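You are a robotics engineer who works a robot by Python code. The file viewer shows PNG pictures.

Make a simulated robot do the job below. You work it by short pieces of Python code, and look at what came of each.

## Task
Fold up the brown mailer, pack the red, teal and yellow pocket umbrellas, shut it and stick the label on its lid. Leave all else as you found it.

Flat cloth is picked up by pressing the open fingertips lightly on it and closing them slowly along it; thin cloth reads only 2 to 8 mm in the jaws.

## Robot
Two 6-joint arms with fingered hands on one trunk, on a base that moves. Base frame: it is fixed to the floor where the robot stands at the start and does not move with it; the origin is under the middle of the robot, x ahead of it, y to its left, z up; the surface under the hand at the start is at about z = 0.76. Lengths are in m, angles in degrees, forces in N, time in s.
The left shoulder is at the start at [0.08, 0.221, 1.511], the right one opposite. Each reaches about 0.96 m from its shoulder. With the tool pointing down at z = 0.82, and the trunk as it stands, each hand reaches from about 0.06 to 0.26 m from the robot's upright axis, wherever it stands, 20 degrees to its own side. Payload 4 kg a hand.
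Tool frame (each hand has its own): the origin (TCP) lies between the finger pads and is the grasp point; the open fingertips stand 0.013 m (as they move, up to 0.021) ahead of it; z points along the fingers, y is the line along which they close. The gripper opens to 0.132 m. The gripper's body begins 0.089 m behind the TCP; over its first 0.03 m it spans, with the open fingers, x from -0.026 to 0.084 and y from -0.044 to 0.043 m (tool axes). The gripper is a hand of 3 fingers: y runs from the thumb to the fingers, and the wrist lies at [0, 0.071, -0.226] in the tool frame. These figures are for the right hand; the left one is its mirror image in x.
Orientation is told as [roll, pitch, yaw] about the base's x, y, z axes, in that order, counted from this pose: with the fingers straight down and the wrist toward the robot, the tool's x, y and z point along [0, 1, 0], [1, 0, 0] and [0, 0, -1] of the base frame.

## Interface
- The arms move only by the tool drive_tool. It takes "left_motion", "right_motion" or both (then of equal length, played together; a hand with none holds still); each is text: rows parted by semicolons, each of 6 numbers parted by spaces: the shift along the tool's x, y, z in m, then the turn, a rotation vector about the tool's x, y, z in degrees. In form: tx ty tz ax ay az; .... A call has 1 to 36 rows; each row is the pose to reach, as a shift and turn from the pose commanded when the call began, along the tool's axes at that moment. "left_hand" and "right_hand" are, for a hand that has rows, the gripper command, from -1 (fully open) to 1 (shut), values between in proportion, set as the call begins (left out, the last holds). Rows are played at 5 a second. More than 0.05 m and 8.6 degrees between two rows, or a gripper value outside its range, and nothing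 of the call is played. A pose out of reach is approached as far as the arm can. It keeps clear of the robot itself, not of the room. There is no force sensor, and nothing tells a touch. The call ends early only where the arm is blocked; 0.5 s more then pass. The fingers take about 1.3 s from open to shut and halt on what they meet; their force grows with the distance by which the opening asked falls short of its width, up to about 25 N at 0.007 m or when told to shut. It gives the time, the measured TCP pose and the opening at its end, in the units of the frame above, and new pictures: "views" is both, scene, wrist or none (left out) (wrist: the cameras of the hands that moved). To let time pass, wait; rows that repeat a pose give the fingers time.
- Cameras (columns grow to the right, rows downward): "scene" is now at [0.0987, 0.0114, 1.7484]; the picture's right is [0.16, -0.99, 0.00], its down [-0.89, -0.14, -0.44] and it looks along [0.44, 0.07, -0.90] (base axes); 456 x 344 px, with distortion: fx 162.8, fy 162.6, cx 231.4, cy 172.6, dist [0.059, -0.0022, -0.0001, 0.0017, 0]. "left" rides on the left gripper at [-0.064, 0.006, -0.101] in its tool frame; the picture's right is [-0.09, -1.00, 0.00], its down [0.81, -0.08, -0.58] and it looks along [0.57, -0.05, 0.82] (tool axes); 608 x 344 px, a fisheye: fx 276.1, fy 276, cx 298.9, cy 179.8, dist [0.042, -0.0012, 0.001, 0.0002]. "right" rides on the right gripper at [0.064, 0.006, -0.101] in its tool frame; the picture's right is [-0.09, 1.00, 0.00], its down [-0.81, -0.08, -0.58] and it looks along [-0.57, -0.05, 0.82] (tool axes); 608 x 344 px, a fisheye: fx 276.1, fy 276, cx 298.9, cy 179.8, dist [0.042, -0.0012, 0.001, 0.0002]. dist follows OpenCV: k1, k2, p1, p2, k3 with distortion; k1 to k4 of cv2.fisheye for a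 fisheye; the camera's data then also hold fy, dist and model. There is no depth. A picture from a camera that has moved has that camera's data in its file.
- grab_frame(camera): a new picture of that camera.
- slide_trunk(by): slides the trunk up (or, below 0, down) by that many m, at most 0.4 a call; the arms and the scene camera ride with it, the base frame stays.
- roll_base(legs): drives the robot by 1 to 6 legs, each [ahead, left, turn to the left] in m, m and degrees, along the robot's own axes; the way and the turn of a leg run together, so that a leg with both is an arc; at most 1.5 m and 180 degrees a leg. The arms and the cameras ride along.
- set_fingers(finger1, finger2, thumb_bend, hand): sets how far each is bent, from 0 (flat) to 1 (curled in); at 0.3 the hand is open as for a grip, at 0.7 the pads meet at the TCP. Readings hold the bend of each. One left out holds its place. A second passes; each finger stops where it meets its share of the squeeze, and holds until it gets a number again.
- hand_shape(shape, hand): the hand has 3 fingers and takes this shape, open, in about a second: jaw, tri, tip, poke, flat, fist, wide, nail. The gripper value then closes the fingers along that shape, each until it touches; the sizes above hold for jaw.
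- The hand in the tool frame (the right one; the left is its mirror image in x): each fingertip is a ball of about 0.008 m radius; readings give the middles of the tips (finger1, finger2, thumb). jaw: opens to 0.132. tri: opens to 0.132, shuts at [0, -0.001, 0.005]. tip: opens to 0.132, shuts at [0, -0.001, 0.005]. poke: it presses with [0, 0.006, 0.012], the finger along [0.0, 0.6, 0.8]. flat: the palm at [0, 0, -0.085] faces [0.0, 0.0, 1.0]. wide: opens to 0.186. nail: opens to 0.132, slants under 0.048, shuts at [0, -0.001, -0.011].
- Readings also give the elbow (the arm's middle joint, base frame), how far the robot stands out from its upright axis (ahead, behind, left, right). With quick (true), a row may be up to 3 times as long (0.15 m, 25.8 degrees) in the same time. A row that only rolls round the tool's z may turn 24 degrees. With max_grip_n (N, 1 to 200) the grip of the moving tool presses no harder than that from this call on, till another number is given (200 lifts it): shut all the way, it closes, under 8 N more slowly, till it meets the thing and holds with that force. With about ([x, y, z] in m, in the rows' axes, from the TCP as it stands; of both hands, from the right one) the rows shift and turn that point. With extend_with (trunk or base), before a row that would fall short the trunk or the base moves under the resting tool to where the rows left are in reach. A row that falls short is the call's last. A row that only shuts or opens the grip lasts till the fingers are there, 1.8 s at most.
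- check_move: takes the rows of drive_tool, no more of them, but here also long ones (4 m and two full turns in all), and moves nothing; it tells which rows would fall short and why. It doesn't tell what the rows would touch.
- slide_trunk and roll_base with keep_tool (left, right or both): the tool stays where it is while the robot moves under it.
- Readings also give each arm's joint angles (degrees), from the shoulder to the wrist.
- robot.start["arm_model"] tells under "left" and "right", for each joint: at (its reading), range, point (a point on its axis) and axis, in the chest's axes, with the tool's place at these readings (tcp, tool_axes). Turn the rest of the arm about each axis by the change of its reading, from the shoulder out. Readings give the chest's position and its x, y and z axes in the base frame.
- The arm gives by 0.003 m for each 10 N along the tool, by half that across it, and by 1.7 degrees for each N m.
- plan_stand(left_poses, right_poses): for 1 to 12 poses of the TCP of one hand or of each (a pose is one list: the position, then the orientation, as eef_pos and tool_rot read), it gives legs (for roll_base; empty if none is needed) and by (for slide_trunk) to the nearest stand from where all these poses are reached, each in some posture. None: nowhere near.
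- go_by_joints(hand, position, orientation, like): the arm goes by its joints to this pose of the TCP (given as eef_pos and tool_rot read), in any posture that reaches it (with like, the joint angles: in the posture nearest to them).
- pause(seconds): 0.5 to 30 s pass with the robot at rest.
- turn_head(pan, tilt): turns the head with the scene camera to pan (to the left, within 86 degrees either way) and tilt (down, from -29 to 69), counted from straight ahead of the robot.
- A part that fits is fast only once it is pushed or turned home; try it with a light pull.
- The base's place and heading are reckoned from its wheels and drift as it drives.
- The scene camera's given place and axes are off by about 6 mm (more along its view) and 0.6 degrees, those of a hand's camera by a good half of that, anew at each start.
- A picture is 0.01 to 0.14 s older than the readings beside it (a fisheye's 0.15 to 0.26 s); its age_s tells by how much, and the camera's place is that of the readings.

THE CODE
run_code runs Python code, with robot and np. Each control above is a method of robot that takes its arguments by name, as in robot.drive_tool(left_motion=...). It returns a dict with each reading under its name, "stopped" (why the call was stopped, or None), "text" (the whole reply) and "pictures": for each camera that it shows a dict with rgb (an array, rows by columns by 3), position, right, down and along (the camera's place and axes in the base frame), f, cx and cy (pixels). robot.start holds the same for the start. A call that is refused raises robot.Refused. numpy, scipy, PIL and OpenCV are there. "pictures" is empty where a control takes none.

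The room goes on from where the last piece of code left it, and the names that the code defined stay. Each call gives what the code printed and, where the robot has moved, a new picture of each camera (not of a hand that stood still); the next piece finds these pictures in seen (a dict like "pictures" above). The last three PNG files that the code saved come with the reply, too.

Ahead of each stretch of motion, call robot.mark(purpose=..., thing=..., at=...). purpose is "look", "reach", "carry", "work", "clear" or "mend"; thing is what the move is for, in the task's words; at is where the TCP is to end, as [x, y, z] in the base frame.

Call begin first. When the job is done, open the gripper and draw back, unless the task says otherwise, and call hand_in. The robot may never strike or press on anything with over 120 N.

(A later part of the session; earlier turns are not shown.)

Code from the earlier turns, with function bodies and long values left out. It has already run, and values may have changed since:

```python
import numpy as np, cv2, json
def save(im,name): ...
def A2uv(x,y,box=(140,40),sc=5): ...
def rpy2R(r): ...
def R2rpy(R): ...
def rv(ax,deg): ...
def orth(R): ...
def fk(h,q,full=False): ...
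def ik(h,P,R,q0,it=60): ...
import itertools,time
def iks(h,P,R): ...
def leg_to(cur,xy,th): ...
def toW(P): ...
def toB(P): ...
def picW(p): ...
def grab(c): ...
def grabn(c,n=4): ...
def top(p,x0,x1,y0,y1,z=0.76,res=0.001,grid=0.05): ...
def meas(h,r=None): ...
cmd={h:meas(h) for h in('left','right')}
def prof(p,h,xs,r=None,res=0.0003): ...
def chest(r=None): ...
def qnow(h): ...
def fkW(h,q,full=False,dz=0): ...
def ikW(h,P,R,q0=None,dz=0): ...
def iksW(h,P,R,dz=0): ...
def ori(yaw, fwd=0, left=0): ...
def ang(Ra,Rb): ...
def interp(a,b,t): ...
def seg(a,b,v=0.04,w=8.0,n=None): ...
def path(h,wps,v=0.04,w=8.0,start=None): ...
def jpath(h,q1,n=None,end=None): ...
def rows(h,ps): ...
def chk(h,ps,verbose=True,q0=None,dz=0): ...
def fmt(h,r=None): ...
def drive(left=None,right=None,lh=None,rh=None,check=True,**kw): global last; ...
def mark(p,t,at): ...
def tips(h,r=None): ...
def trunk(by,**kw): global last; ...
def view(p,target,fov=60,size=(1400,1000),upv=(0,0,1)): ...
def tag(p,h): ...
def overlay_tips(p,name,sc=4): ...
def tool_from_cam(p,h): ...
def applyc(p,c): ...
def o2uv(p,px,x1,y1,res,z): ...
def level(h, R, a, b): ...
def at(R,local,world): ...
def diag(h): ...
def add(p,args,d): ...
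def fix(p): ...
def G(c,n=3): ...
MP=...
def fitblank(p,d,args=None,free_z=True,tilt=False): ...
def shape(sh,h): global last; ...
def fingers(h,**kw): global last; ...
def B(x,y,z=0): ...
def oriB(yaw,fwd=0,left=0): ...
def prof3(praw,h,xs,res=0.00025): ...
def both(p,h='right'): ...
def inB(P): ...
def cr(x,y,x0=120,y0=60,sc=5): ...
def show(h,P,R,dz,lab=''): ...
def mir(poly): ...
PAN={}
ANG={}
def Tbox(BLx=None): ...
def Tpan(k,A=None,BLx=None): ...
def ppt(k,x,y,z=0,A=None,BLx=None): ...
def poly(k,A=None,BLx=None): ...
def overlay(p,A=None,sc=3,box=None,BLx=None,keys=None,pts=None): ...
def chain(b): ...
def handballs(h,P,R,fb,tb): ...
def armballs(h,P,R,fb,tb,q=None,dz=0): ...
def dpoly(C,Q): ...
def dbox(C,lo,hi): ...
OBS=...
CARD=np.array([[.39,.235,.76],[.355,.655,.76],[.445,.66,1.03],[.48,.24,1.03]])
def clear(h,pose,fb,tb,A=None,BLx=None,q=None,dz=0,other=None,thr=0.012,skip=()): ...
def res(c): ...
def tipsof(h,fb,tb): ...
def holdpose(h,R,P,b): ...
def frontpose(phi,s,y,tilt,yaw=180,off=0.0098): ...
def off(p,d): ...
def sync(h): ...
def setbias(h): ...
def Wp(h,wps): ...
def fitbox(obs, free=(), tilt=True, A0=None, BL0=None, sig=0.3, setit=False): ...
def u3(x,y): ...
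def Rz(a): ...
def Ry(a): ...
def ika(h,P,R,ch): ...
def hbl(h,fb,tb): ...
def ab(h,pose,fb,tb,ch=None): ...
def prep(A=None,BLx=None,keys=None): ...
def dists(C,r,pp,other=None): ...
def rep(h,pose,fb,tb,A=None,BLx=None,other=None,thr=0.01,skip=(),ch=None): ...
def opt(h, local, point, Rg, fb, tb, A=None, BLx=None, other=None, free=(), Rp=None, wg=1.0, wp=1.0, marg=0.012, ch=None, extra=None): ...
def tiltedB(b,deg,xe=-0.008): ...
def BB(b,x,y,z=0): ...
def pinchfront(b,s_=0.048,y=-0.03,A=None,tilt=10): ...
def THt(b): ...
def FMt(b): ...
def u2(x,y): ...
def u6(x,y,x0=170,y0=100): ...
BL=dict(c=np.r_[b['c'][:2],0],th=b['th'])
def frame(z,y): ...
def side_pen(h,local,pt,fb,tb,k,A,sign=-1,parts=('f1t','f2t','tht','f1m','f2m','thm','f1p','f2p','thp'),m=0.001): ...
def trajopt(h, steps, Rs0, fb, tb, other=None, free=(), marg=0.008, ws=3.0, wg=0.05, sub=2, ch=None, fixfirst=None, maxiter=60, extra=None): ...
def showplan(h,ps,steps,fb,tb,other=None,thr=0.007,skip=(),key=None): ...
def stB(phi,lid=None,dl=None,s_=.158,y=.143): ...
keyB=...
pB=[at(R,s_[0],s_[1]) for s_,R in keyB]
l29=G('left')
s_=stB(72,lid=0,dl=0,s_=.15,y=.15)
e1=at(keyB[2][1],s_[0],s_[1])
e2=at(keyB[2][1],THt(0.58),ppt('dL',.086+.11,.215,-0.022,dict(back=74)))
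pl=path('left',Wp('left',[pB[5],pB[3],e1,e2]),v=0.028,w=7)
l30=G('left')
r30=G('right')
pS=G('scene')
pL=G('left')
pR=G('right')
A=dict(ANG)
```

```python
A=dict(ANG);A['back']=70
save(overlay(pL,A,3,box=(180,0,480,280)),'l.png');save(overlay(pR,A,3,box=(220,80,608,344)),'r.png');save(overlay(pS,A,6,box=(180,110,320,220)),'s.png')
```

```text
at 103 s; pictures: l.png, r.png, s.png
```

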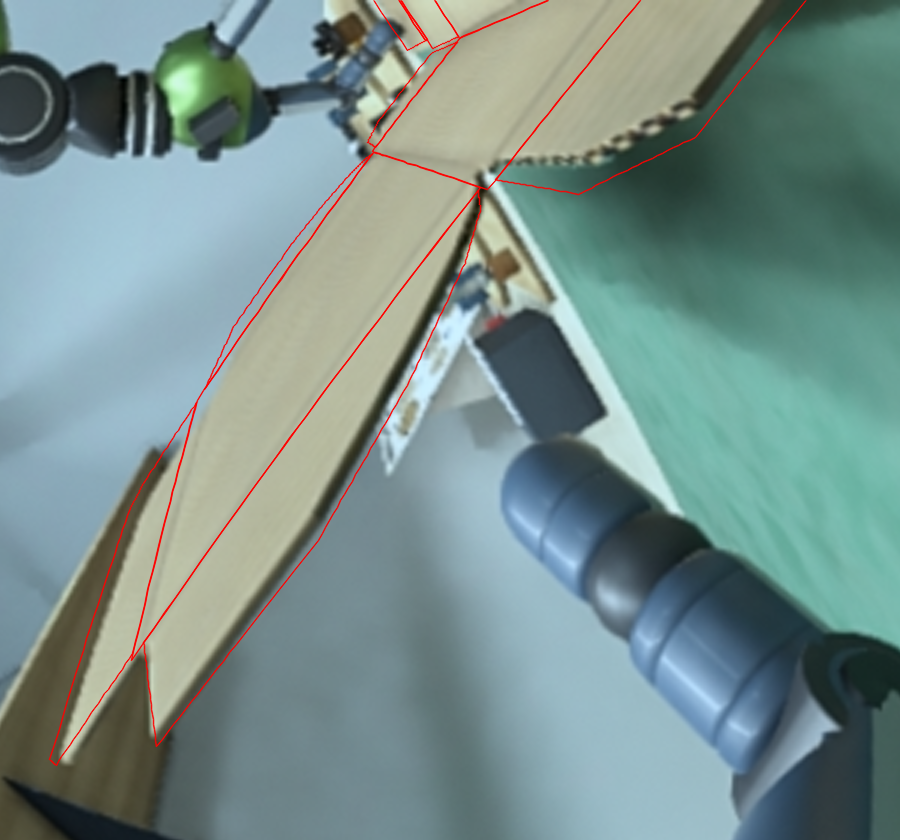

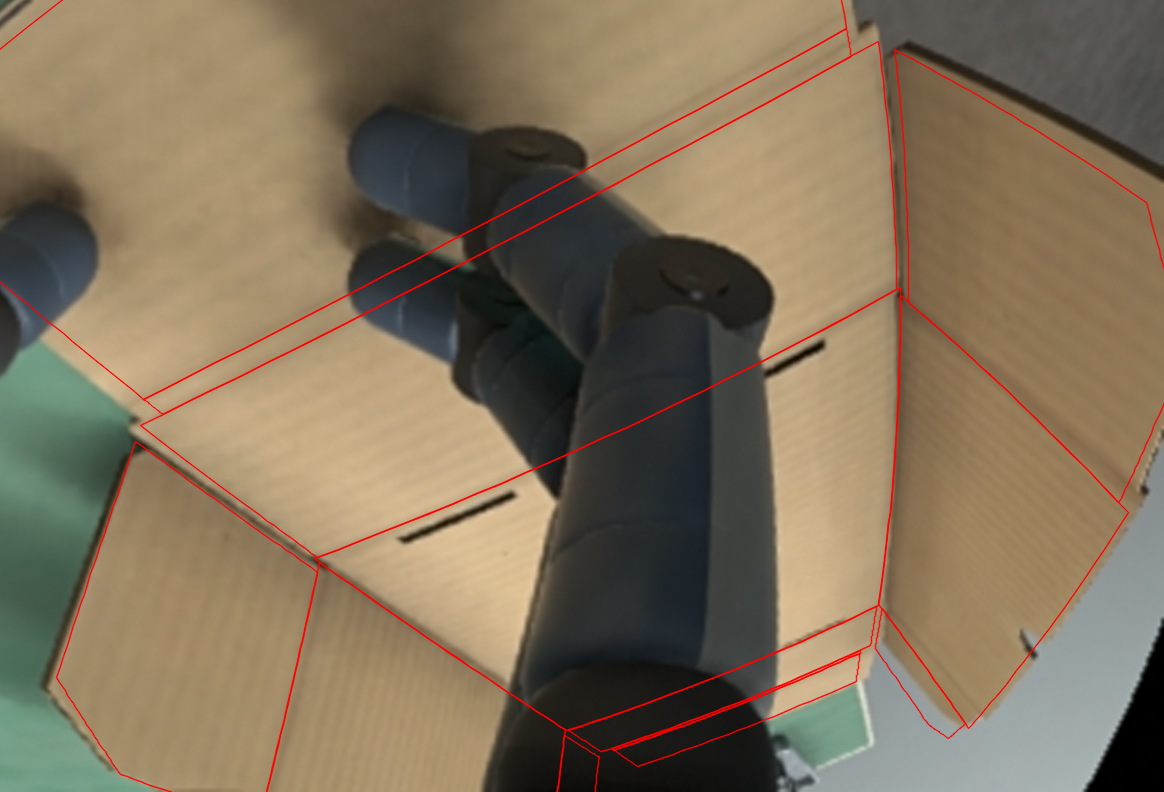

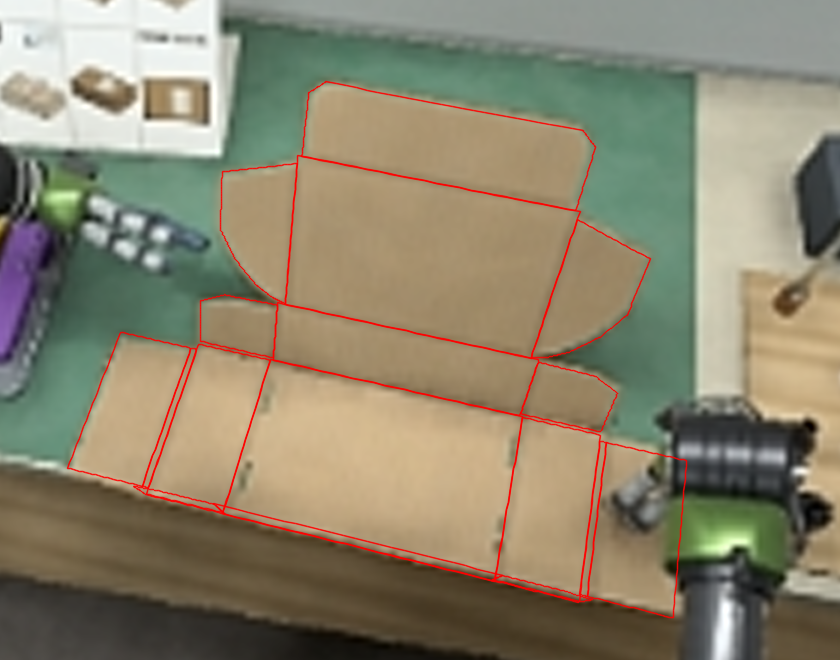

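```python
ANG.update(back=71,lid=-1.5)
othR2=ab('right',cmd['right'],.58,.58)
TC=THt(.58)
def earstep(k,a,s=0.036,d=0.058,gap=0.0,A0=None):
    A=dict(A0 or ANG); A[k]=a; sx=1 if k[1]=='B' else -1; sy=1 if k[2]=='L' else -1
    return (TC,ppt(k,sx*(0.086+s),sy*(0.128+d),-0.0105-gap,A),A)
angs=[0,20,40,60,80,100,120,138]
stE=[earstep('eBL',0,gap=0.012)]+[earstep('eBL',a) for a in angs]
g0=frame((0.0,-0.85,-0.5),(-0.8,0,0.5)); g1=frame((0.25,-0.3,-0.9),(-0.3,-0.9,0.2))
Rs0=[interp((np.zeros(3),g0),(np.zeros(3),g1),t)[1] for t in np.r_[0,np.linspace(0,1,len(angs))]]
t0=time.time()
pE=trajopt('left',stE,Rs0,.2,.58,othR2,free=('tht',),marg=0.008,maxiter=40)
showplan('left',pE,stE,.2,.58,othR2,key=['eBL'],thr=0.01); print(time.time()-t0)
for s_ in stE: print(inB(s_[1]).round(3))
```

```text
cost 0.017
[0] z [ 0.06 -0.76 -0.64] y [-0.81 -0.41  0.41]  q=[13, 7, 79, 31, -58, -152]
[0] z [ 0.06 -0.76 -0.65] y [-0.81 -0.43  0.41] eBL:thm=8 eBL:tht=3 q=[13, 4, 83, 30, -59, -150]
[20] z [ 0.08 -0.74 -0.67] y [-0.79 -0.46  0.41] eBL:tht=3 q=[13, 1, 89, 27, -60, -147]
[40] z [ 0.1  -0.71 -0.69] y [-0.77 -0.5   0.4 ] eBL:tht=2 q=[11, -3, 95, 23, -61, -142]
[60] z [ 0.12 -0.68 -0.72] y [-0.74 -0.54  0.4 ] eBL:tht=2 q=[8, -6, 100, 17, -61, -135]
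[80] z [ 0.14 -0.65 -0.74] y [-0.71 -0.59  0.39] eBL:tht=2 q=[3, -9, 104, 10, -61, -127]
[100] z [ 0.15 -0.62 -0.77] y [-0.68 -0.63  0.37] eBL:tht=2 q=[-2, -10, 105, 4, -62, -118]
[120] z [ 0.17 -0.6  -0.78] y [-0.66 -0.66  0.36] eBL:tht=2 q=[-8, -9, 105, -2, -63, -110]
[138] z [ 0.17 -0.58 -0.79] y [-0.64 -0.68  0.36] eBL:tht=2 q=[-11, -8, 104, -6, -63, -105]
4.267102956771851
[0.119 0.186 0.027]
[0.108 0.186 0.031]
[0.088 0.186 0.037]
[0.07  0.179 0.044]
[0.055 0.166 0.049]
[0.045 0.148 0.052]
[0.042 0.128 0.053]
[0.045 0.108 0.052]
[0.054 0.092 0.049]
at 103 s; pictures: none, as the robot has not moved
```

```python
A1=dict(ANG); A1['eBL']=78
stF=[earstep('eFL',0,gap=0.012,A0=A1)]+[earstep('eFL',a,A0=A1) for a in angs[:-1]+[136]]
g0=frame((0.35,-0.5,-0.75),(-0.1,-0.85,0.5)); g1=frame((0.1,-0.5,-0.85),(-0.1,-0.85,0.5))
Rs0=[interp((np.zeros(3),g0),(np.zeros(3),g1),t)[1] for t in np.r_[0,np.linspace(0,1,len(angs))]]
pF=trajopt('left',stF,Rs0,.2,.58,othR2,free=('tht',),marg=0.01,maxiter=40)
showplan('left',pF,stF,.2,.58,othR2,key=['eFL'],thr=0.015)
for s_ in stF: print(inB(s_[1]).round(3))
print(ang(pE[-1][1],pF[0][1]), ang(cmd['left'][1],pE[0][1]))
def fine(h,ps,fb,tb,A,other=None,thr=0.008,skip=(),BLx=None,start=None,sub=2):
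    a=start or cmd[h]
    for i,b in enumerate(ps):
        Ai=A[i] if isinstance(A,list) else A
        for t in np.arange(1,sub+1)/sub:
            s=rep(h,interp(a,b,t),fb,tb,Ai,BLx,other,thr,skip)
            if not s.startswith(' q=') or 'OVER' in s or (i==len(ps)-1 and t==1): print(i,round(t,2),s)
        a=b
ap=path('left',[pE[0]],v=0.03,w=7)
fine('left',ap,.2,.58,ANG,othR2,thr=0.012)
```

```text
cost 0.014
[0] z [ 0.43 -0.5  -0.75] y [ 0.   -0.83  0.56] eFL:tht=14 q=[4, -33, 120, -8, -68, -78]
[0] z [ 0.44 -0.5  -0.75] y [ 0.01 -0.83  0.56] eFL:thm=9 eFL:tht=2 front:f1t=14 q=[3, -31, 120, -8, -69, -76]
[20] z [ 0.39 -0.51 -0.77] y [-0.03 -0.84  0.55] eFL:thm=14 eFL:tht=2 q=[3, -27, 118, -8, -73, -80]
[40] z [ 0.34 -0.52 -0.78] y [-0.06 -0.84  0.54] eFL:tht=2 q=[1, -23, 117, -8, -76, -82]
[60] z [ 0.3  -0.53 -0.79] y [-0.08 -0.85  0.53] eFL:tht=2 q=[-2, -20, 116, -9, -80, -81]
[80] z [ 0.27 -0.53 -0.8 ] y [-0.1  -0.85  0.52] eFL:tht=2 q=[-6, -17, 114, -10, -82, -80]
[100] z [ 0.24 -0.53 -0.81] y [-0.11 -0.85  0.52] eFL:tht=2 q=[-10, -16, 114, -11, -84, -78]
[120] z [ 0.23 -0.53 -0.82] y [-0.12 -0.85  0.52] eFL:tht=2 q=[-14, -15, 113, -11, -86, -75]
[136] z [ 0.21 -0.53 -0.82] y [-0.12 -0.85  0.51] eFL:thm=14 eFL:tht=2 q=[-17, -16, 114, -12, -87, -72]
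[-0.115  0.186  0.031]
[-0.104  0.186  0.033]
[-0.084  0.186  0.037]
[-0.065  0.179  0.041]
[-0.049  0.166  0.045]
[-0.039  0.148  0.047]
[-0.036  0.128  0.047]
[-0.039  0.108  0.047]
[-0.047  0.094  0.045]
42.8083737456785 35.83656670192671
5 1.0  q=[13, 7, 79, 31, -58, -152]
at 103 s; pictures: none, as the robot has not moved
```

```python
def arc(ps,steps,k,a_end=None,da=12,mk=None):
    # resample a planned ear/wall arc: orientation interpolated, contact point on the true arc
    As=[s_[2][k] for s_ in steps]; out=[]; a_end=a_end or As[-1]
    for a in np.linspace(As[0],a_end,int(np.ceil(abs(a_end-As[0])/da))+1):
        i=min(max(np.searchsorted(As,a)-1,0),len(As)-2); t=(a-As[i])/(As[i+1]-As[i]); R=interp(ps[i],ps[i+1],t)[1]; s_=mk(a); out.append(at(R,s_[0],s_[1]))
    return out
aE=arc(pE[1:],stE[1:],'eBL',136,12,lambda a:earstep('eBL',a))
mark('reach','back-left ear of the mailer',pE[0][0])
drive(left=path('left',Wp('left',[pE[0]]),v=0.03,w=8))
mark('work','back-left ear of the mailer',aE[-1][0])
drive(left=path('left',Wp('left',aE)))
A=dict(ANG);A['eBL']=136
pL=G('left');pS=G('scene');pR=G('right')
save(overlay(pL,A,2),'l.png');save(overlay(pS,A,6,box=(180,110,320,220)),'s.png')
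```

```text
left P=[0.1614 0.1809 0.8047] dP=[-1.   0.2  0.8] dR=0.4 gap=0.0993 bend=[0.2, 0.2, 0.58] q=[  13.    6.   80.   32.  -58. -152.]
left P=[0.0917 0.0857 0.8273] dP=[-0.6 -0.6  1.5] dR=0.5 gap=0.0997 bend=[0.2, 0.2, 0.58] q=[ -11.   -9.  104.   -6.  -63. -106.]
at 108 s; pictures: scene, left, l.png, s.png
```

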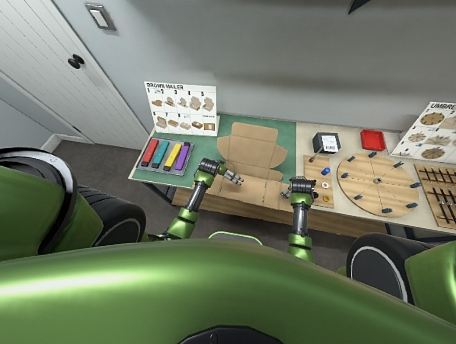

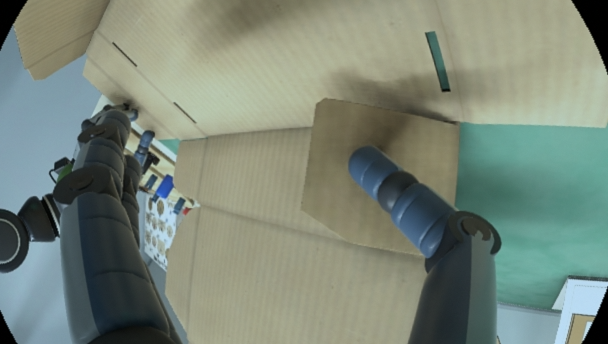

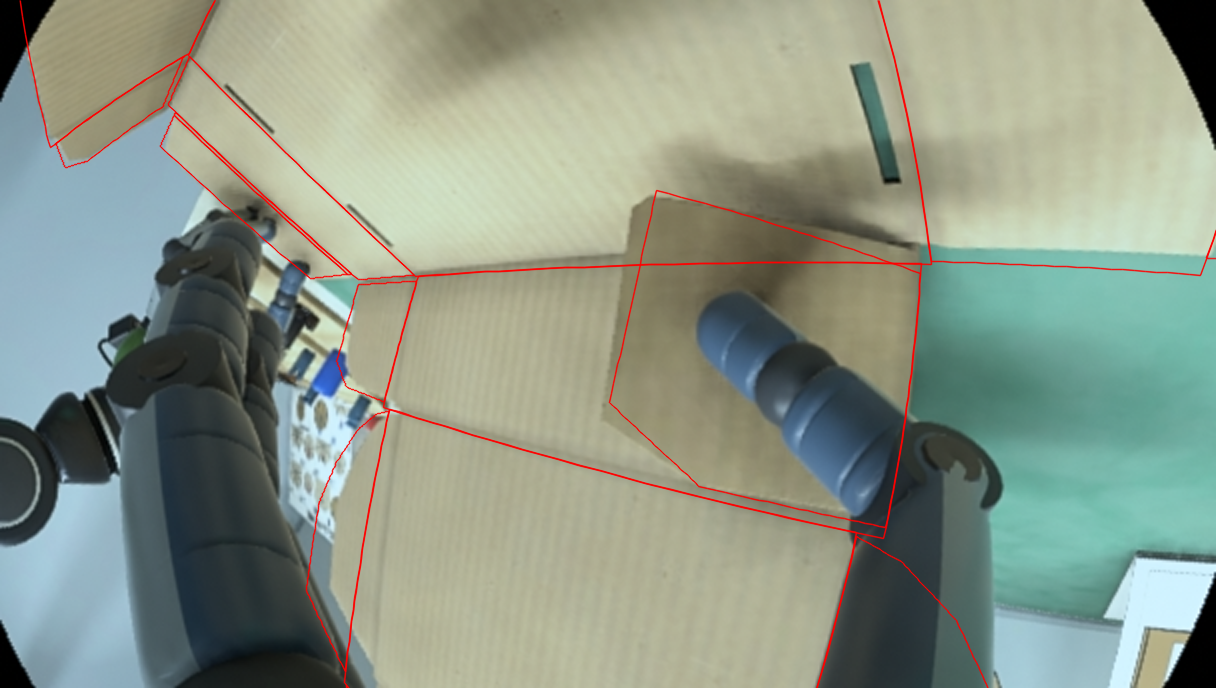

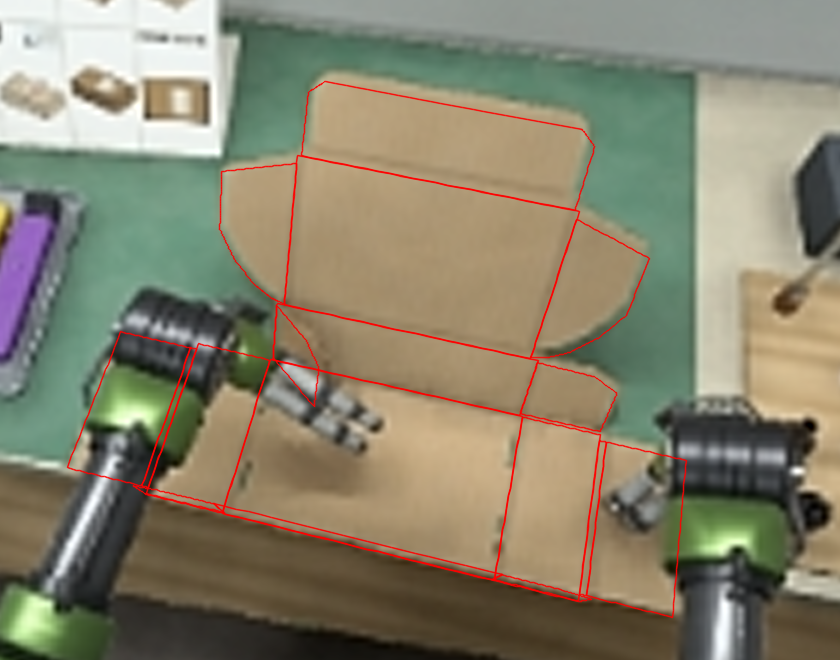

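```python
ob=[(pL,'base',MP['sBLr'],u2(893,182)),(pL,'base',MP['sBLf'],u2(860,66)),(pL,'base',MP['sBRr'],u2(391,245)),(pL,'base',MP['sBRf'],u2(349,206)),(pL,'base',MP['sFRr'],u2(273,131)),(pL,'base',MP['sFRf'],u2(226,86)),
(pL,'eBL',MP['eBLc'],u2(603,415)),(pL,'eBL',MP['eBLo'],u2(634,193)),(pL,'back',(0.163,-0.128),u2(395,412)),(pL,'front',(-0.163,-0.128),u2(50,146))]
b,A=fitbox(ob,('back','eBL','front'),tilt=False,A0=A)
save(overlay(pL,A,2,BLx=b),'l.png')
```

```text
c [0.0462 0.0115 0.    ] th -3.4 tilt [ 0.3 -0.2] {'back': 66.1, 'eBL': 136.6, 'front': 76.8} res [0.5 1.3 1.4 0.4 1.  1.2 0.1 2.4 1.8 0.1]
at 108 s; pictures: l.png
```

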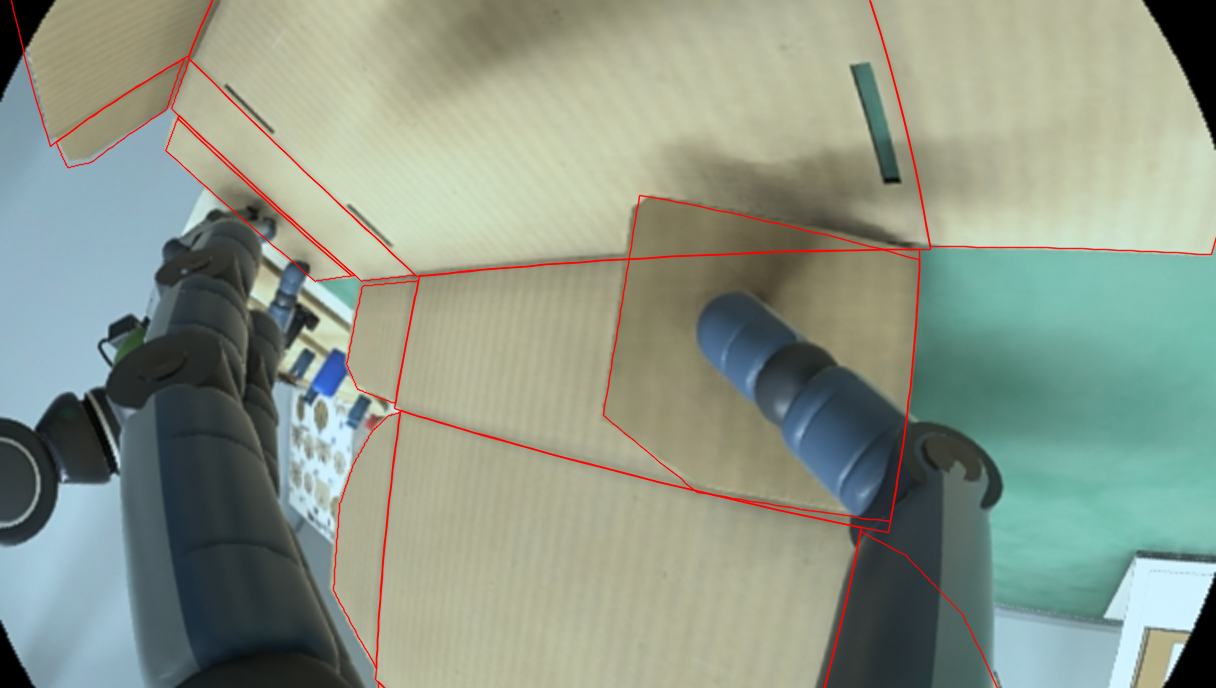

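```python
def setBL(b):
    BL['c']=np.r_[b['c'][:2],0.]; BL['th']=float(b['th'])
dth=b['th']-BL['th']; setBL(b); ANG.update(back=69,front=77,eBL=78)
A1=dict(ANG)
stF=[earstep('eFL',0,gap=0.012,A0=A1)]+[earstep('eFL',a,A0=A1) for a in angs[:-1]+[136]]
pF=[at(rv([0,0,1],dth)@p[1],s_[0],s_[1]) for p,s_ in zip(pF,stF)]
Ra,Rb=cmd['left'][1],pF[0][1]
def RI(Ra,Rb,t): return interp((np.zeros(3),Ra),(np.zeros(3),Rb),t)[1]
print(inB(cmd['left'][0]+Ra@TC).round(3))
W=[at(RI(Ra,Rb,.1),TC,B(.042,.12,.056)),at(RI(Ra,Rb,.2),TC,B(.03,.15,.062)),at(RI(Ra,Rb,.45),TC,B(-.015,.18,.08)),at(RI(Ra,Rb,.7),TC,B(-.06,.2,.094)),at(RI(Ra,Rb,.9),TC,B(-.105,.205,.094)),at(Rb,TC,B(-.128,.195,.068)),pF[0]]
ps=path('left',Wp('left',W),v=0.045,w=8.4)
fine('left',ps,.2,.58,ANG,othR2,thr=0.012,sub=3); chk('left',ps)
```

```text
[0.059 0.095 0.05 ]
0 0.33 eBL:thm=-7 eBL:thp=-2 eBL:tht=11 q=[-9, -9, 105, -5, -64, -106]
0 0.67 eBL:thm=-8 eBL:thp=5 eBL:tht=4 q=[-8, -10, 106, -5, -64, -106]
0 1.0 eBL:thm=-9 eBL:tht=-3 q=[-7, -11, 107, -4, -65, -106]
1 0.33 eBL:thm=0 eBL:tht=-7 q=[-5, -11, 108, -4, -66, -106]
1 0.67 eBL:thm=9 eBL:tht=-6 q=[-4, -12, 109, -3, -66, -106]
1 1.0 eBL:tht=-1 q=[-2, -13, 110, -3, -67, -106]
2 0.33 eBL:tht=4 q=[-1, -14, 112, -3, -68, -105]
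9 1.0  q=[3, -34, 121, -9, -67, -74]
left 10 rows; ik err 0.0000 min [  -7.  -37.  107.   -9.  -76. -106.] max [  9. -11. 130.  -3. -65. -74.] end [  3. -34. 120.  -9. -67. -74.] maxstep 8.0
at 108 s; pictures: none, as the robot has not moved
```

```python
mark('reach','front-left ear of the mailer',pF[0][0])
drive(left=ps)
pL=G('left');pS=G('scene');pR=G('right')
save(overlay(pL,ANG,2),'l.png');save(overlay(pR,ANG,2),'r.png')
```

```text
left P=[-0.0598  0.1821  0.8153] dP=[-1.  -1.7  3.7] dR=0.5 gap=0.0995 bend=[0.2, 0.2, 0.58] q=[  2. -35. 121.  -9. -67. -74.]
at 111 s; pictures: scene, left, l.png, r.png
```

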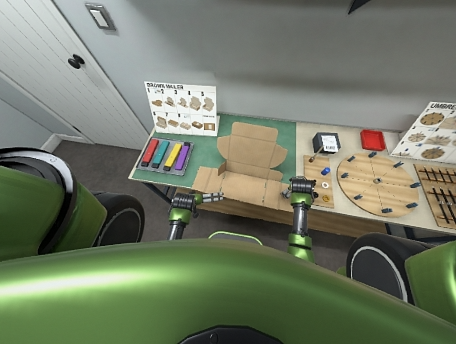

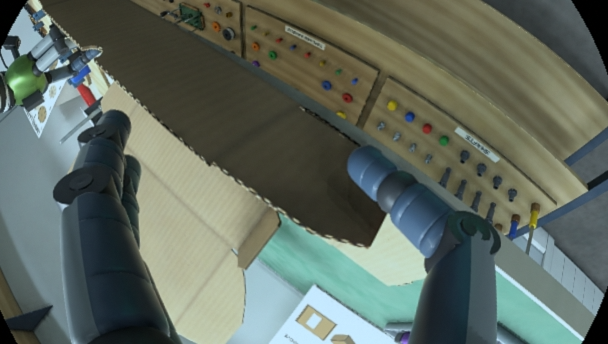

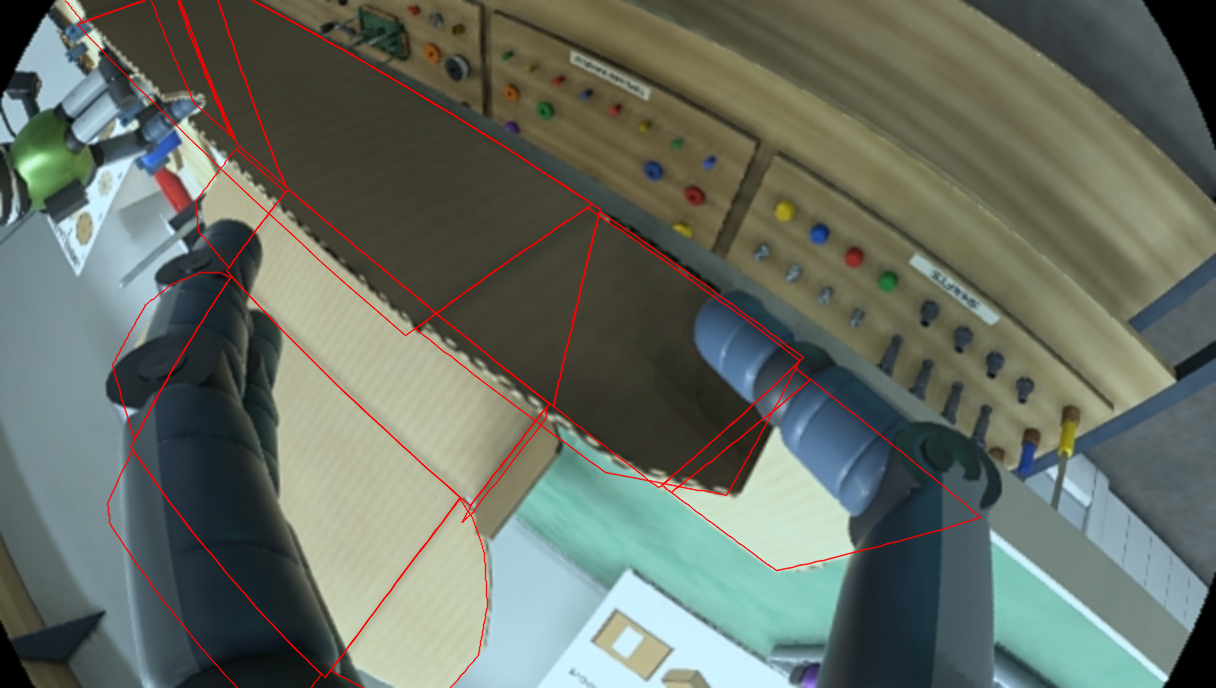

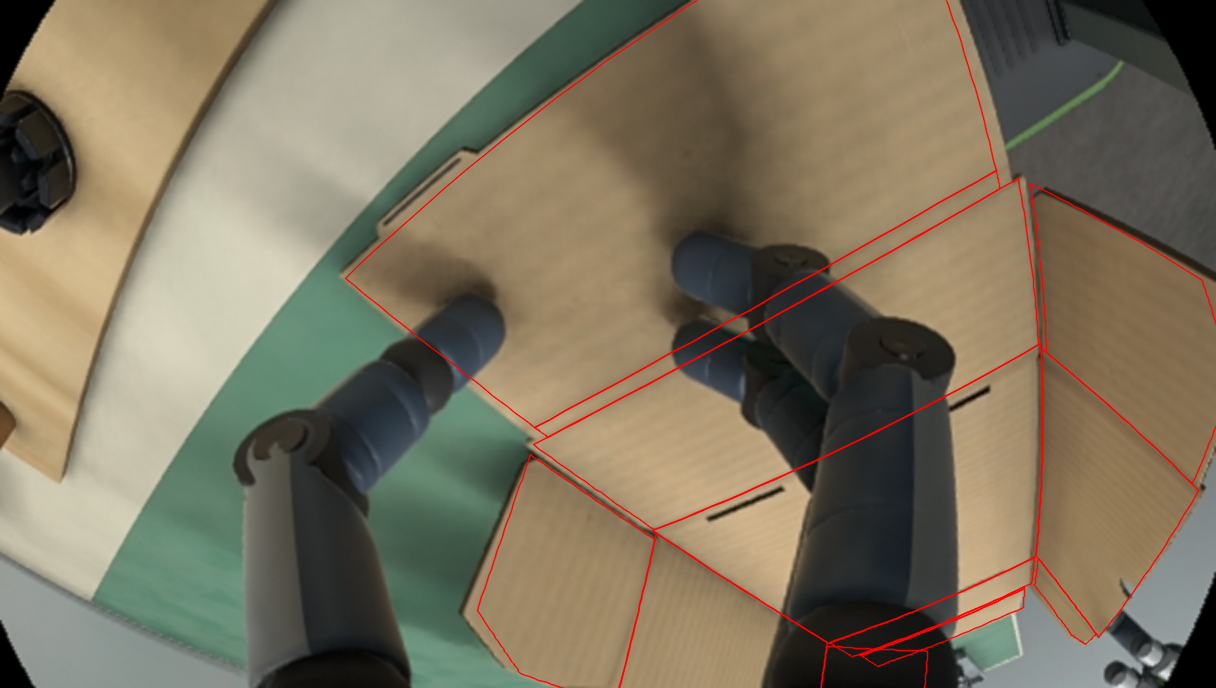

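```python
ob=[(pL,'eBL',MP['eBLc'],u2(492,539)),(pL,'eBL',MP['eBLo'],u2(559,447)),(pL,'back',(0.163,0.128),u2(461,500)),(pL,'iL',MP['iLr'],u2(780,571)),(pL,'eFL',MP['eFLc'],u2(738,493)),(pL,'base',MP['slitFL'],u2(600,212)),(pL,'dL',MP['dLr'],u2(450,690))]
b,A=fitbox(ob[:-1],('back','eBL','front'),tilt=False)
save(overlay(pL,A,4,BLx=b,box=(190,90,420,344)),'l.png');save(overlay(pS,A,6,BLx=b,box=(180,110,320,220)),'s.png')
```

```text
c [0.0445 0.0122 0.0002] th -4.3 tilt [ 0.  -0.2] {'back': 64.3, 'eBL': 68.2, 'front': 73.0} res [0.8 1.2 4.7 4.2 1.  1.9]
at 111 s; pictures: l.png, s.png
```

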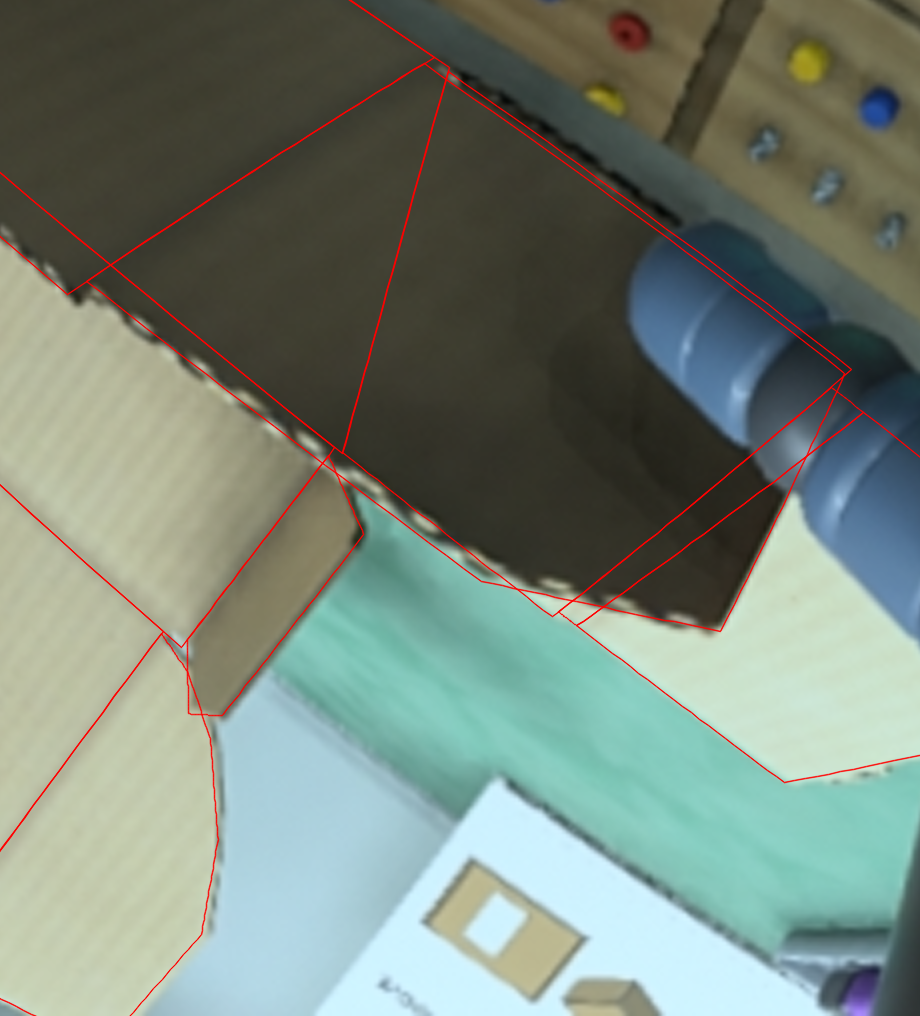

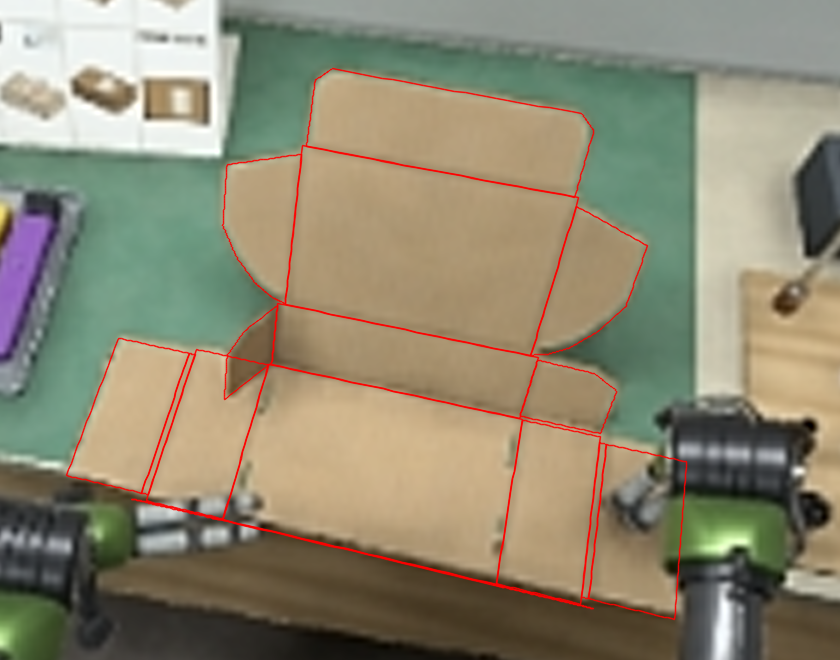

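```python
BL['c']=np.array([0.0470,0.0125,0]); BL['th']=-4.4
ANG.update(back=65,front=75,eBL=66); A1=dict(ANG)
aF=arc(pF[1:],stF[1:],'eFL',144,12,lambda a:earstep('eFL',a,A0=A1))
As=np.linspace(0,144,len(aF))
fine('left',aF,.2,.58,[dict(A1,eFL=a) for a in As],othR2,thr=0.006,skip=('eFL',),sub=1)
mark('work','front-left ear of the mailer',aF[-1][0])
drive(left=path('left',Wp('left',aF)))
A=dict(ANG);A['eFL']=140
pL=G('left');pS=G('scene');pR=G('right')
save(overlay(pL,A,2),'l.png');save(overlay(pS,A,6,box=(180,110,320,220)),'s.png')
```

```text
12 1.0  q=[-20, -17, 114, -13, -87, -68]
left P=[-0.0025  0.0819  0.8265] dP=[ 0.5 -0.9  0. ] dR=0.5 gap=0.1000 bend=[0.2, 0.2, 0.58] q=[-20. -18. 115. -12. -87. -68.]
at 115 s; pictures: scene, left, l.png, s.png
```

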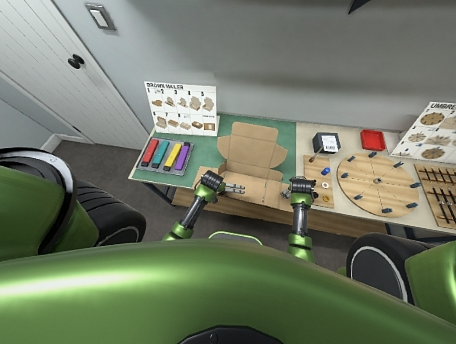

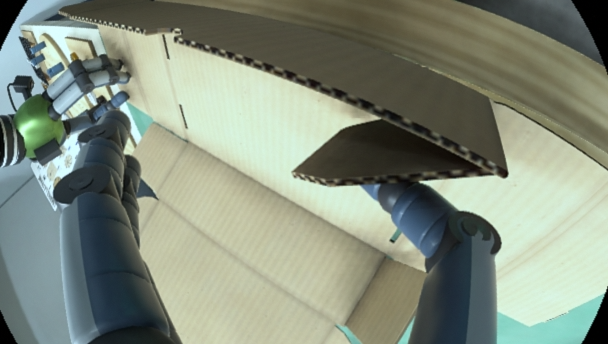

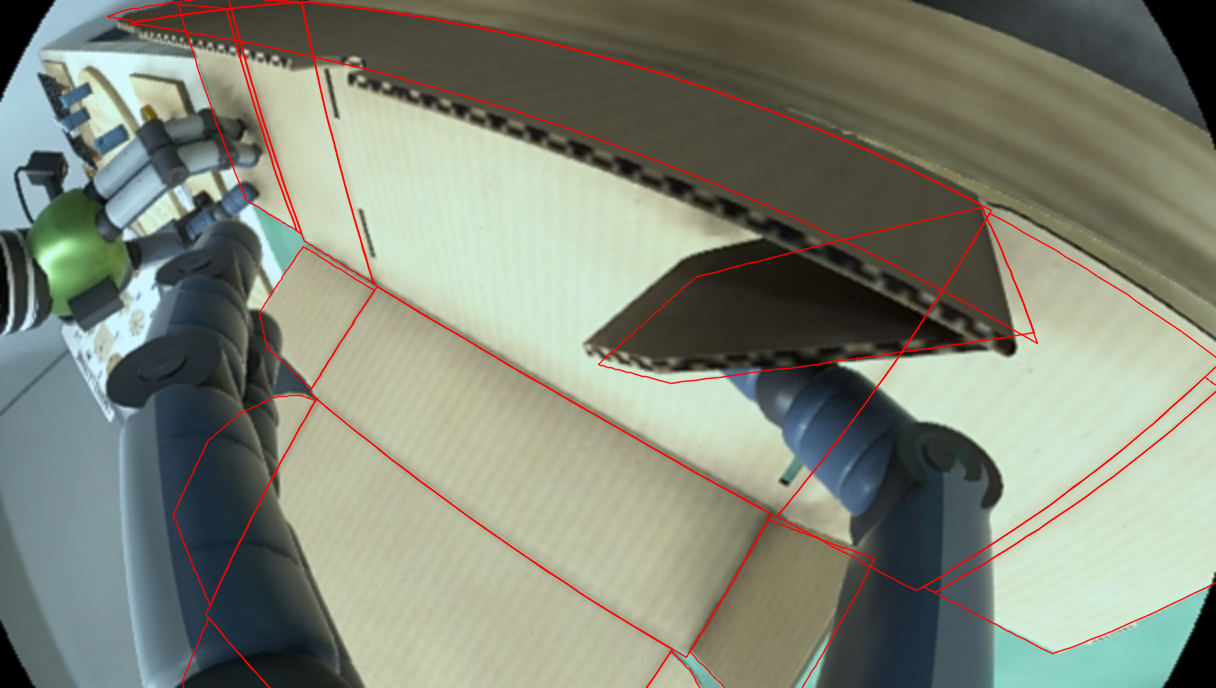

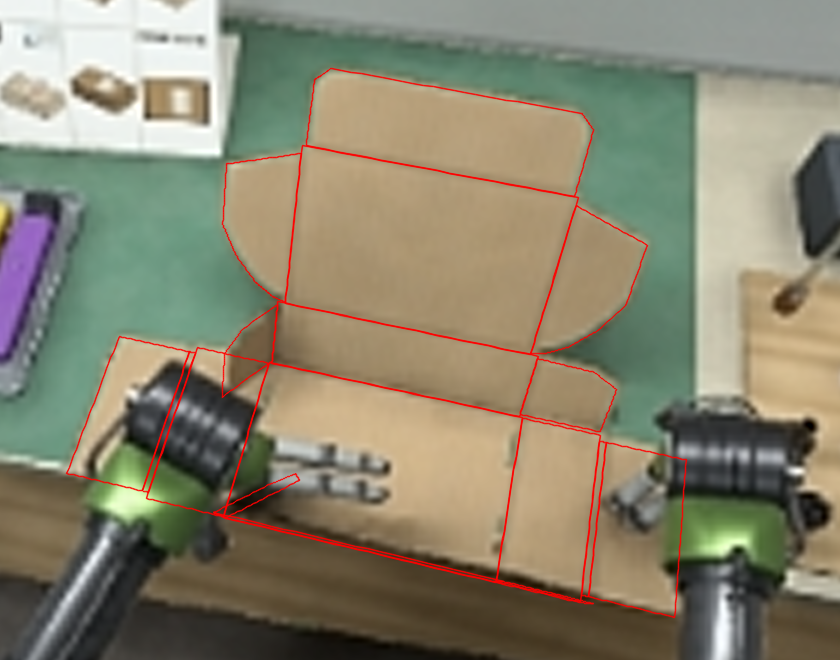

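```python
ANG.update(front=77,eFL=80)
FB,TB=.36,.64
TCr=THt(TB); FMr=FMt(FB); print(TCr,FMr)
def earstepR(k,a,gap=0,A0=None,s=0.04):
    s_=earstep(k,a,s=s,gap=gap,A0=A0); return (TCr,)+s_[1:]
angs=[0,20,40,60,80,100,120,144]
A0=dict(ANG)
stBR=[earstepR('eBR',0,gap=0.012,s=.036)]+[earstepR('eBR',a,s=.036) for a in angs]
g0=frame((0.06,0.76,-0.64),(-0.81,0.41,0.41)); g1=frame((0.17,0.58,-0.79),(-0.6,0.68,0.4))
pBR=trajopt('right',stBR,[RI(g0,g1,t) for t in np.r_[0,np.linspace(0,1,len(angs))]],FB,TB,None,free=('tht',),marg=0.008,maxiter=40)
showplan('right',pBR,stBR,FB,TB,None,key=['eBR'],thr=0.012)
A1=dict(ANG,eBR=75)
stFR=[earstepR('eFR',0,gap=0.012,A0=A1)]+[earstepR('eFR',a,A0=A1) for a in angs]
g0=frame((0.35,0.65,-0.65),(0,0.7,0.7)); g1=frame((0.15,0.62,-0.75),(-0.05,0.77,0.62))
pFR=trajopt('right',stFR,[RI(g0,g1,t) for t in np.r_[0,np.linspace(0,1,len(angs))]],FB,TB,None,free=('tht',),marg=0.009,maxiter=40)
showplan('right',pFR,stFR,FB,TB,None,key=['eFR'],thr=0.012)
```

```text
[ 0.    -0.018  0.004] [0.         0.06414286 0.005     ]
cost 0.002
[0] z [ 0.15  0.71 -0.69] y [-0.72  0.56  0.41]  q=[13, 0, 87, 22, -55, -140]
[0] z [ 0.16  0.71 -0.69] y [-0.72  0.56  0.41] eBR:thm=9 eBR:tht=3 q=[13, -2, 90, 21, -56, -139]
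[20] z [ 0.16  0.7  -0.7 ] y [-0.71  0.57  0.41] eBR:tht=3 q=[13, -5, 95, 20, -58, -137]
[40] z [ 0.17  0.69 -0.7 ] y [-0.7   0.59  0.41] eBR:tht=2 q=[12, -8, 100, 18, -59, -134]
[60] z [ 0.17  0.68 -0.71] y [-0.68  0.6   0.41] eBR:tht=2 q=[9, -11, 104, 15, -60, -130]
[80] z [ 0.18  0.67 -0.72] y [-0.67  0.62  0.41] eBR:tht=2 q=[5, -13, 106, 11, -60, -124]
[100] z [ 0.19  0.66 -0.73] y [-0.66  0.64  0.41] eBR:tht=2 q=[1, -13, 107, 6, -60, -117]
[120] z [ 0.19  0.65 -0.74] y [-0.65  0.65  0.4 ] eBR:tht=2 q=[-4, -12, 106, 2, -60, -111]
[144] z [ 0.2   0.64 -0.74] y [-0.64  0.66  0.4 ] eBR:thm=8 eBR:tht=2 q=[-7, -10, 104, -1, -59, -106]
cost 0.004
[0] z [ 0.43  0.6  -0.67] y [0.13 0.7  0.71] front:f2t=12 q=[11, -37, 121, 4, -70, -79]
[0] z [ 0.43  0.6  -0.67] y [0.13 0.7  0.71] eFR:thm=8 eFR:tht=2 front:f1t=9 q=[11, -35, 120, 3, -72, -78]
[20] z [ 0.4   0.61 -0.68] y [0.11 0.71 0.7 ] eFR:tht=2 q=[10, -31, 120, 3, -75, -79]
[40] z [ 0.38  0.62 -0.69] y [0.1  0.72 0.69] eFR:tht=2 q=[8, -28, 119, 2, -78, -78]
[60] z [ 0.36  0.62 -0.7 ] y [0.08 0.72 0.68] eFR:tht=2 q=[4, -25, 118, 1, -80, -76]
[80] z [ 0.34  0.62 -0.71] y [0.07 0.73 0.68] eFR:tht=2 q=[0, -23, 117, 0, -82, -73]
[100] z [ 0.32  0.62 -0.71] y [0.06 0.74 0.67] eFR:tht=2 q=[-5, -21, 116, -1, -83, -69]
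[120] z [ 0.31  0.62 -0.72] y [0.06 0.74 0.67] eFR:tht=2 q=[-10, -21, 116, -2, -84, -65]
[144] z [ 0.3   0.62 -0.72] y [0.06 0.74 0.67] eFR:thm=11 eFR:tht=2 q=[-15, -21, 116, -3, -83, -60]
at 115 s; pictures: none, as the robot has not moved
```

```python
def sideplan(sd,xh=-0.06,xe=-0.03,zx0=0.4,phis=None,p0=12):
    sg=-1 if sd=='R' else 1; out=[]; base=dict(ANG)
    def AA(o,phi):
        A=dict(base); A['o'+sd]=o; A['s'+sd]=A['i'+sd]=phi/2
        t=np.clip((o-40)/50,0,1)
        for k in('eB'+sd,'eF'+sd): A[k]=A.get(k,0)*(1-t)+90*t
        return A
    def fr(p,zx): p=np.radians(p); return frame((zx,-sg*np.cos(p),-np.sin(p)),(0,-sg*np.sin(p),np.cos(p)))
    for o in np.linspace(0,90,11):
        t=o/90; A=AA(o,0); tt=np.clip((o-35)/55,0,1)
        out.append((at(fr(p0+(16-p0)*t,zx0*(1-t)),FMr,ppt('i'+sd,xh+(xe-xh)*tt,sg*(0.2145+0.058),-0.0105,A)),A))
    sep=np.linalg.norm(FMr-TCr)
    for phi in (phis if phis is not None else np.linspace(0,125,13)[1:]):
        A=AA(90,phi); rf=np.interp(phi,[0,30,60,90,110,125],[.058,.058,.06,.063,.064,.066]); tu=np.interp(phi,[0,30,60,90,110,125],[-.033,-.019,-.012,-.0100,-.0100,-.012])
        F=ppt('i'+sd,xe,sg*(0.2145+rf),-0.0105,A); fu=0.131-sg*inB(F)[1]; p=np.degrees(np.arcsin(np.clip((fu-tu)/sep,-1,1)))
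        out.append((at(fr(p,0),FMr,F),A))
    return out
ANG.update(eBR=75,eFR=80)
SP=sideplan('R')
for p,A in SP: print(round(A['oR']),round(2*A['sR']),'F',inB(p[0]+p[1]@FMr).round(3),'T',inB(p[0]+p[1]@TCr).round(3),'pitch %.0f'%np.degrees(np.arcsin(-p[1][2,2])),rep('right',p,FB,TB,A,None,None,0.01))
ANG.update(eBR=0,eFR=0)
```

```text
0 0 F [-0.06  -0.272 -0.01 ] T [-0.06  -0.29  -0.091] pitch 11 iR:f1m=-2 iR:f1t=0 iR:f2m=-2 iR:f2t=-2 table:f2t=7 q=[55, 1, 52, 37, -74, -137]
9 0 F [-0.06  -0.272  0.012] T [-0.06  -0.291 -0.068] pitch 12 iR:f1m=0 iR:f1t=2 iR:f2m=1 iR:f2t=1 q=[54, -1, 60, 35, -79, -134]
18 0 F [-0.06  -0.269  0.034] T [-0.06  -0.288 -0.046] pitch 12 iR:f1m=3 iR:f1t=2 iR:f2m=4 iR:f2t=3 q=[52, -3, 67, 34, -84, -131]
27 0 F [-0.06  -0.262  0.055] T [-0.06  -0.282 -0.025] pitch 13 iR:f1m=5 iR:f1t=2 iR:f2m=7 iR:f2t=3 q=[51, -5, 73, 33, -88, -129]
36 0 F [-0.059 -0.252  0.075] T [-0.06  -0.272 -0.005] pitch 13 iR:f1m=8 iR:f1t=1 iR:f2t=4 q=[48, -6, 79, 33, -91, -126]
45 0 F [-0.055 -0.238  0.093] T [-0.055 -0.259  0.013] pitch 14 iR:f1t=1 iR:f2t=4 q=[45, -7, 83, 32, -93, -123]
54 0 F [-0.05  -0.223  0.108] T [-0.05  -0.244  0.029] pitch 14 iR:f1t=1 iR:f2t=4 q=[42, -8, 87, 32, -95, -120]
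63 0 F [-0.045 -0.205  0.121] T [-0.045 -0.227  0.042] pitch 15 iR:f1t=1 iR:f2t=4 q=[38, -8, 90, 32, -96, -117]
72 0 F [-0.04  -0.185  0.131] T [-0.04  -0.207  0.052] pitch 15 iR:f1t=2 iR:f2t=3 q=[33, -8, 92, 32, -97, -114]
81 0 F [-0.035 -0.164  0.138] T [-0.035 -0.187  0.059] pitch 16 iR:f1t=2 iR:f2t=3 q=[29, -8, 93, 32, -98, -111]
90 0 F [-0.03  -0.142  0.141] T [-0.03  -0.165  0.063] pitch 16 iR:f1t=3 iR:f2t=2 q=[24, -7, 94, 32, -97, -108]
90 10 F [-0.03  -0.13   0.142] T [-0.03  -0.16   0.066] pitch 21 iR:f1t=2 iR:f2t=2 q=[21, -9, 98, 28, -97, -105]
90 21 F [-0.03  -0.119  0.141] T [-0.03  -0.155  0.068] pitch 25 iR:f1t=3 iR:f2t=2 q=[18, -10, 101, 24, -97, -101]
90 31 F [-0.03  -0.108  0.138] T [-0.03  -0.151  0.068] pitch 30 iR:f1t=3 iR:f2t=3 q=[14, -10, 105, 20, -97, -97]
90 42 F [-0.03  -0.097  0.134] T [-0.03  -0.148  0.069] pitch 37 iR:f1t=3 iR:f2t=3 oR:tht=8 q=[9, -11, 108, 13, -98, -93]
90 52 F [-0.03  -0.088  0.128] T [-0.03  -0.146  0.069] pitch 44 eFR:tht=9 iR:f1t=3 iR:f2t=3 oR:tht=6 sR:tht=8 q=[4, -11, 110, 6, -100, -88]
90 62 F [-0.03  -0.079  0.12 ] T [-0.03  -0.143  0.069] pitch 51 eFR:tht=7 iR:f1t=2 iR:f2t=2 oR:tht=4 sR:tht=7 q=[-1, -10, 112, -1, -101, -84]
90 73 F [-0.03  -0.072  0.11 ] T [-0.03  -0.143  0.069] pitch 59 eFR:tht=6 iR:f1t=3 iR:f2t=3 oR:tht=3 sR:tht=6 q=[-7, -9, 112, -9, -105, -80]
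90 83 F [-0.03  -0.066  0.1  ] T [-0.03  -0.142  0.068] pitch 67 eFR:tht=5 iR:f1t=2 iR:f2t=2 oR:tht=2 sR:tht=6 q=[-13, -8, 111, -17, -108, -76]
90 94 F [-0.03  -0.063  0.088] T [-0.03  -0.141  0.064] pitch 73 eFR:tht=5 iR:f1t=2 iR:f2t=2 oR:tht=2 sR:tht=9 q=[-17, -7, 109, -22, -110, -74]
90 104 F [-0.03  -0.062  0.076] T [-0.03  -0.141  0.056] pitch 75 eFR:tht=5 iR:f1t=2 iR:f2t=2 oR:tht=2 q=[-19, -6, 107, -24, -110, -73]
90 115 F [-0.03  -0.062  0.063] T [-0.03  -0.142  0.042] pitch 75 eFR:tht=6 iR:f1t=2 iR:f2t=2 oR:tht=3 q=[-19, -7, 105, -24, -108, -72]
90 125 F [-0.03  -0.065  0.051] T [-0.03  -0.143  0.025] pitch 71 eFR:tht=7 iR:f1t=2 iR:f2t=2 oR:tht=4 q=[-16, -7, 104, -20, -103, -72]
at 115 s; pictures: none, as the robot has not moved
```

```python
allR=[ab('right',p,FB,TB) for p in pBR[4:]+pFR[4:]+[s_[0] for s_ in SP[12::2]]]
othAll=(None,np.concatenate([a[1] for a in allR]),np.concatenate([a[2] for a in allR]))
for yw in(-110,-135,-160):
  for y in(0.05,0.07):
    for tl in(10,18):
        p=holdpose('left',oriB(yw,0,-tl),B(0.012,y,0.002),.58)
        print(yw,y,tl,'z',p[1][:,2].round(2),rep('left',p,.58,.58,ANG,None,othAll,0.015,skip=('base','table')))
```

```text
-110 0.05 10 z [ 0.06 -0.07 -1.  ] arm:f2p=27 arm:wrist=18 q=[-33, 4, 85, -38, -90, -80]
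-110 0.05 18 z [ 0.12 -0.12 -0.99] arm:f2p=29 arm:wrist=28 q=[-33, 1, 89, -38, -86, -79]
-110 0.07 10 z [ 0.06 -0.07 -1.  ]  q=[-31, 2, 87, -38, -89, -82]
-110 0.07 18 z [ 0.12 -0.12 -0.99]  q=[-30, -1, 90, -38, -85, -81]
-135 0.05 10 z [ 0.05 -0.14 -0.99]  q=[-31, -2, 92, -34, -72, -101]
-135 0.05 18 z [ 0.11 -0.24 -0.96] eFL:cam=8 q=[-28, -5, 95, -31, -65, -101]
-135 0.07 10 z [ 0.05 -0.14 -0.99] eFL:cam=9 q=[-28, -3, 93, -33, -71, -104]
-135 0.07 18 z [ 0.11 -0.24 -0.96] eFL:cam=-5 q=[-25, -7, 96, -29, -64, -104]
-160 0.05 10 z [-0.01 -0.17 -0.98]  q=[-26, -5, 95, -21, -57, -129]
-160 0.05 18 z [ 0.   -0.31 -0.95] eFL:cam=0 q=[-22, -7, 96, -11, -52, -134]
-160 0.07 10 z [-0.01 -0.17 -0.98] eFL:cam=11 q=[-23, -6, 96, -19, -56, -133]
-160 0.07 18 z [ 0.   -0.31 -0.95] eFL:cam=4 q=[-18, -8, 97, -9, -51, -138]
at 115 s; pictures: none, as the robot has not moved
```

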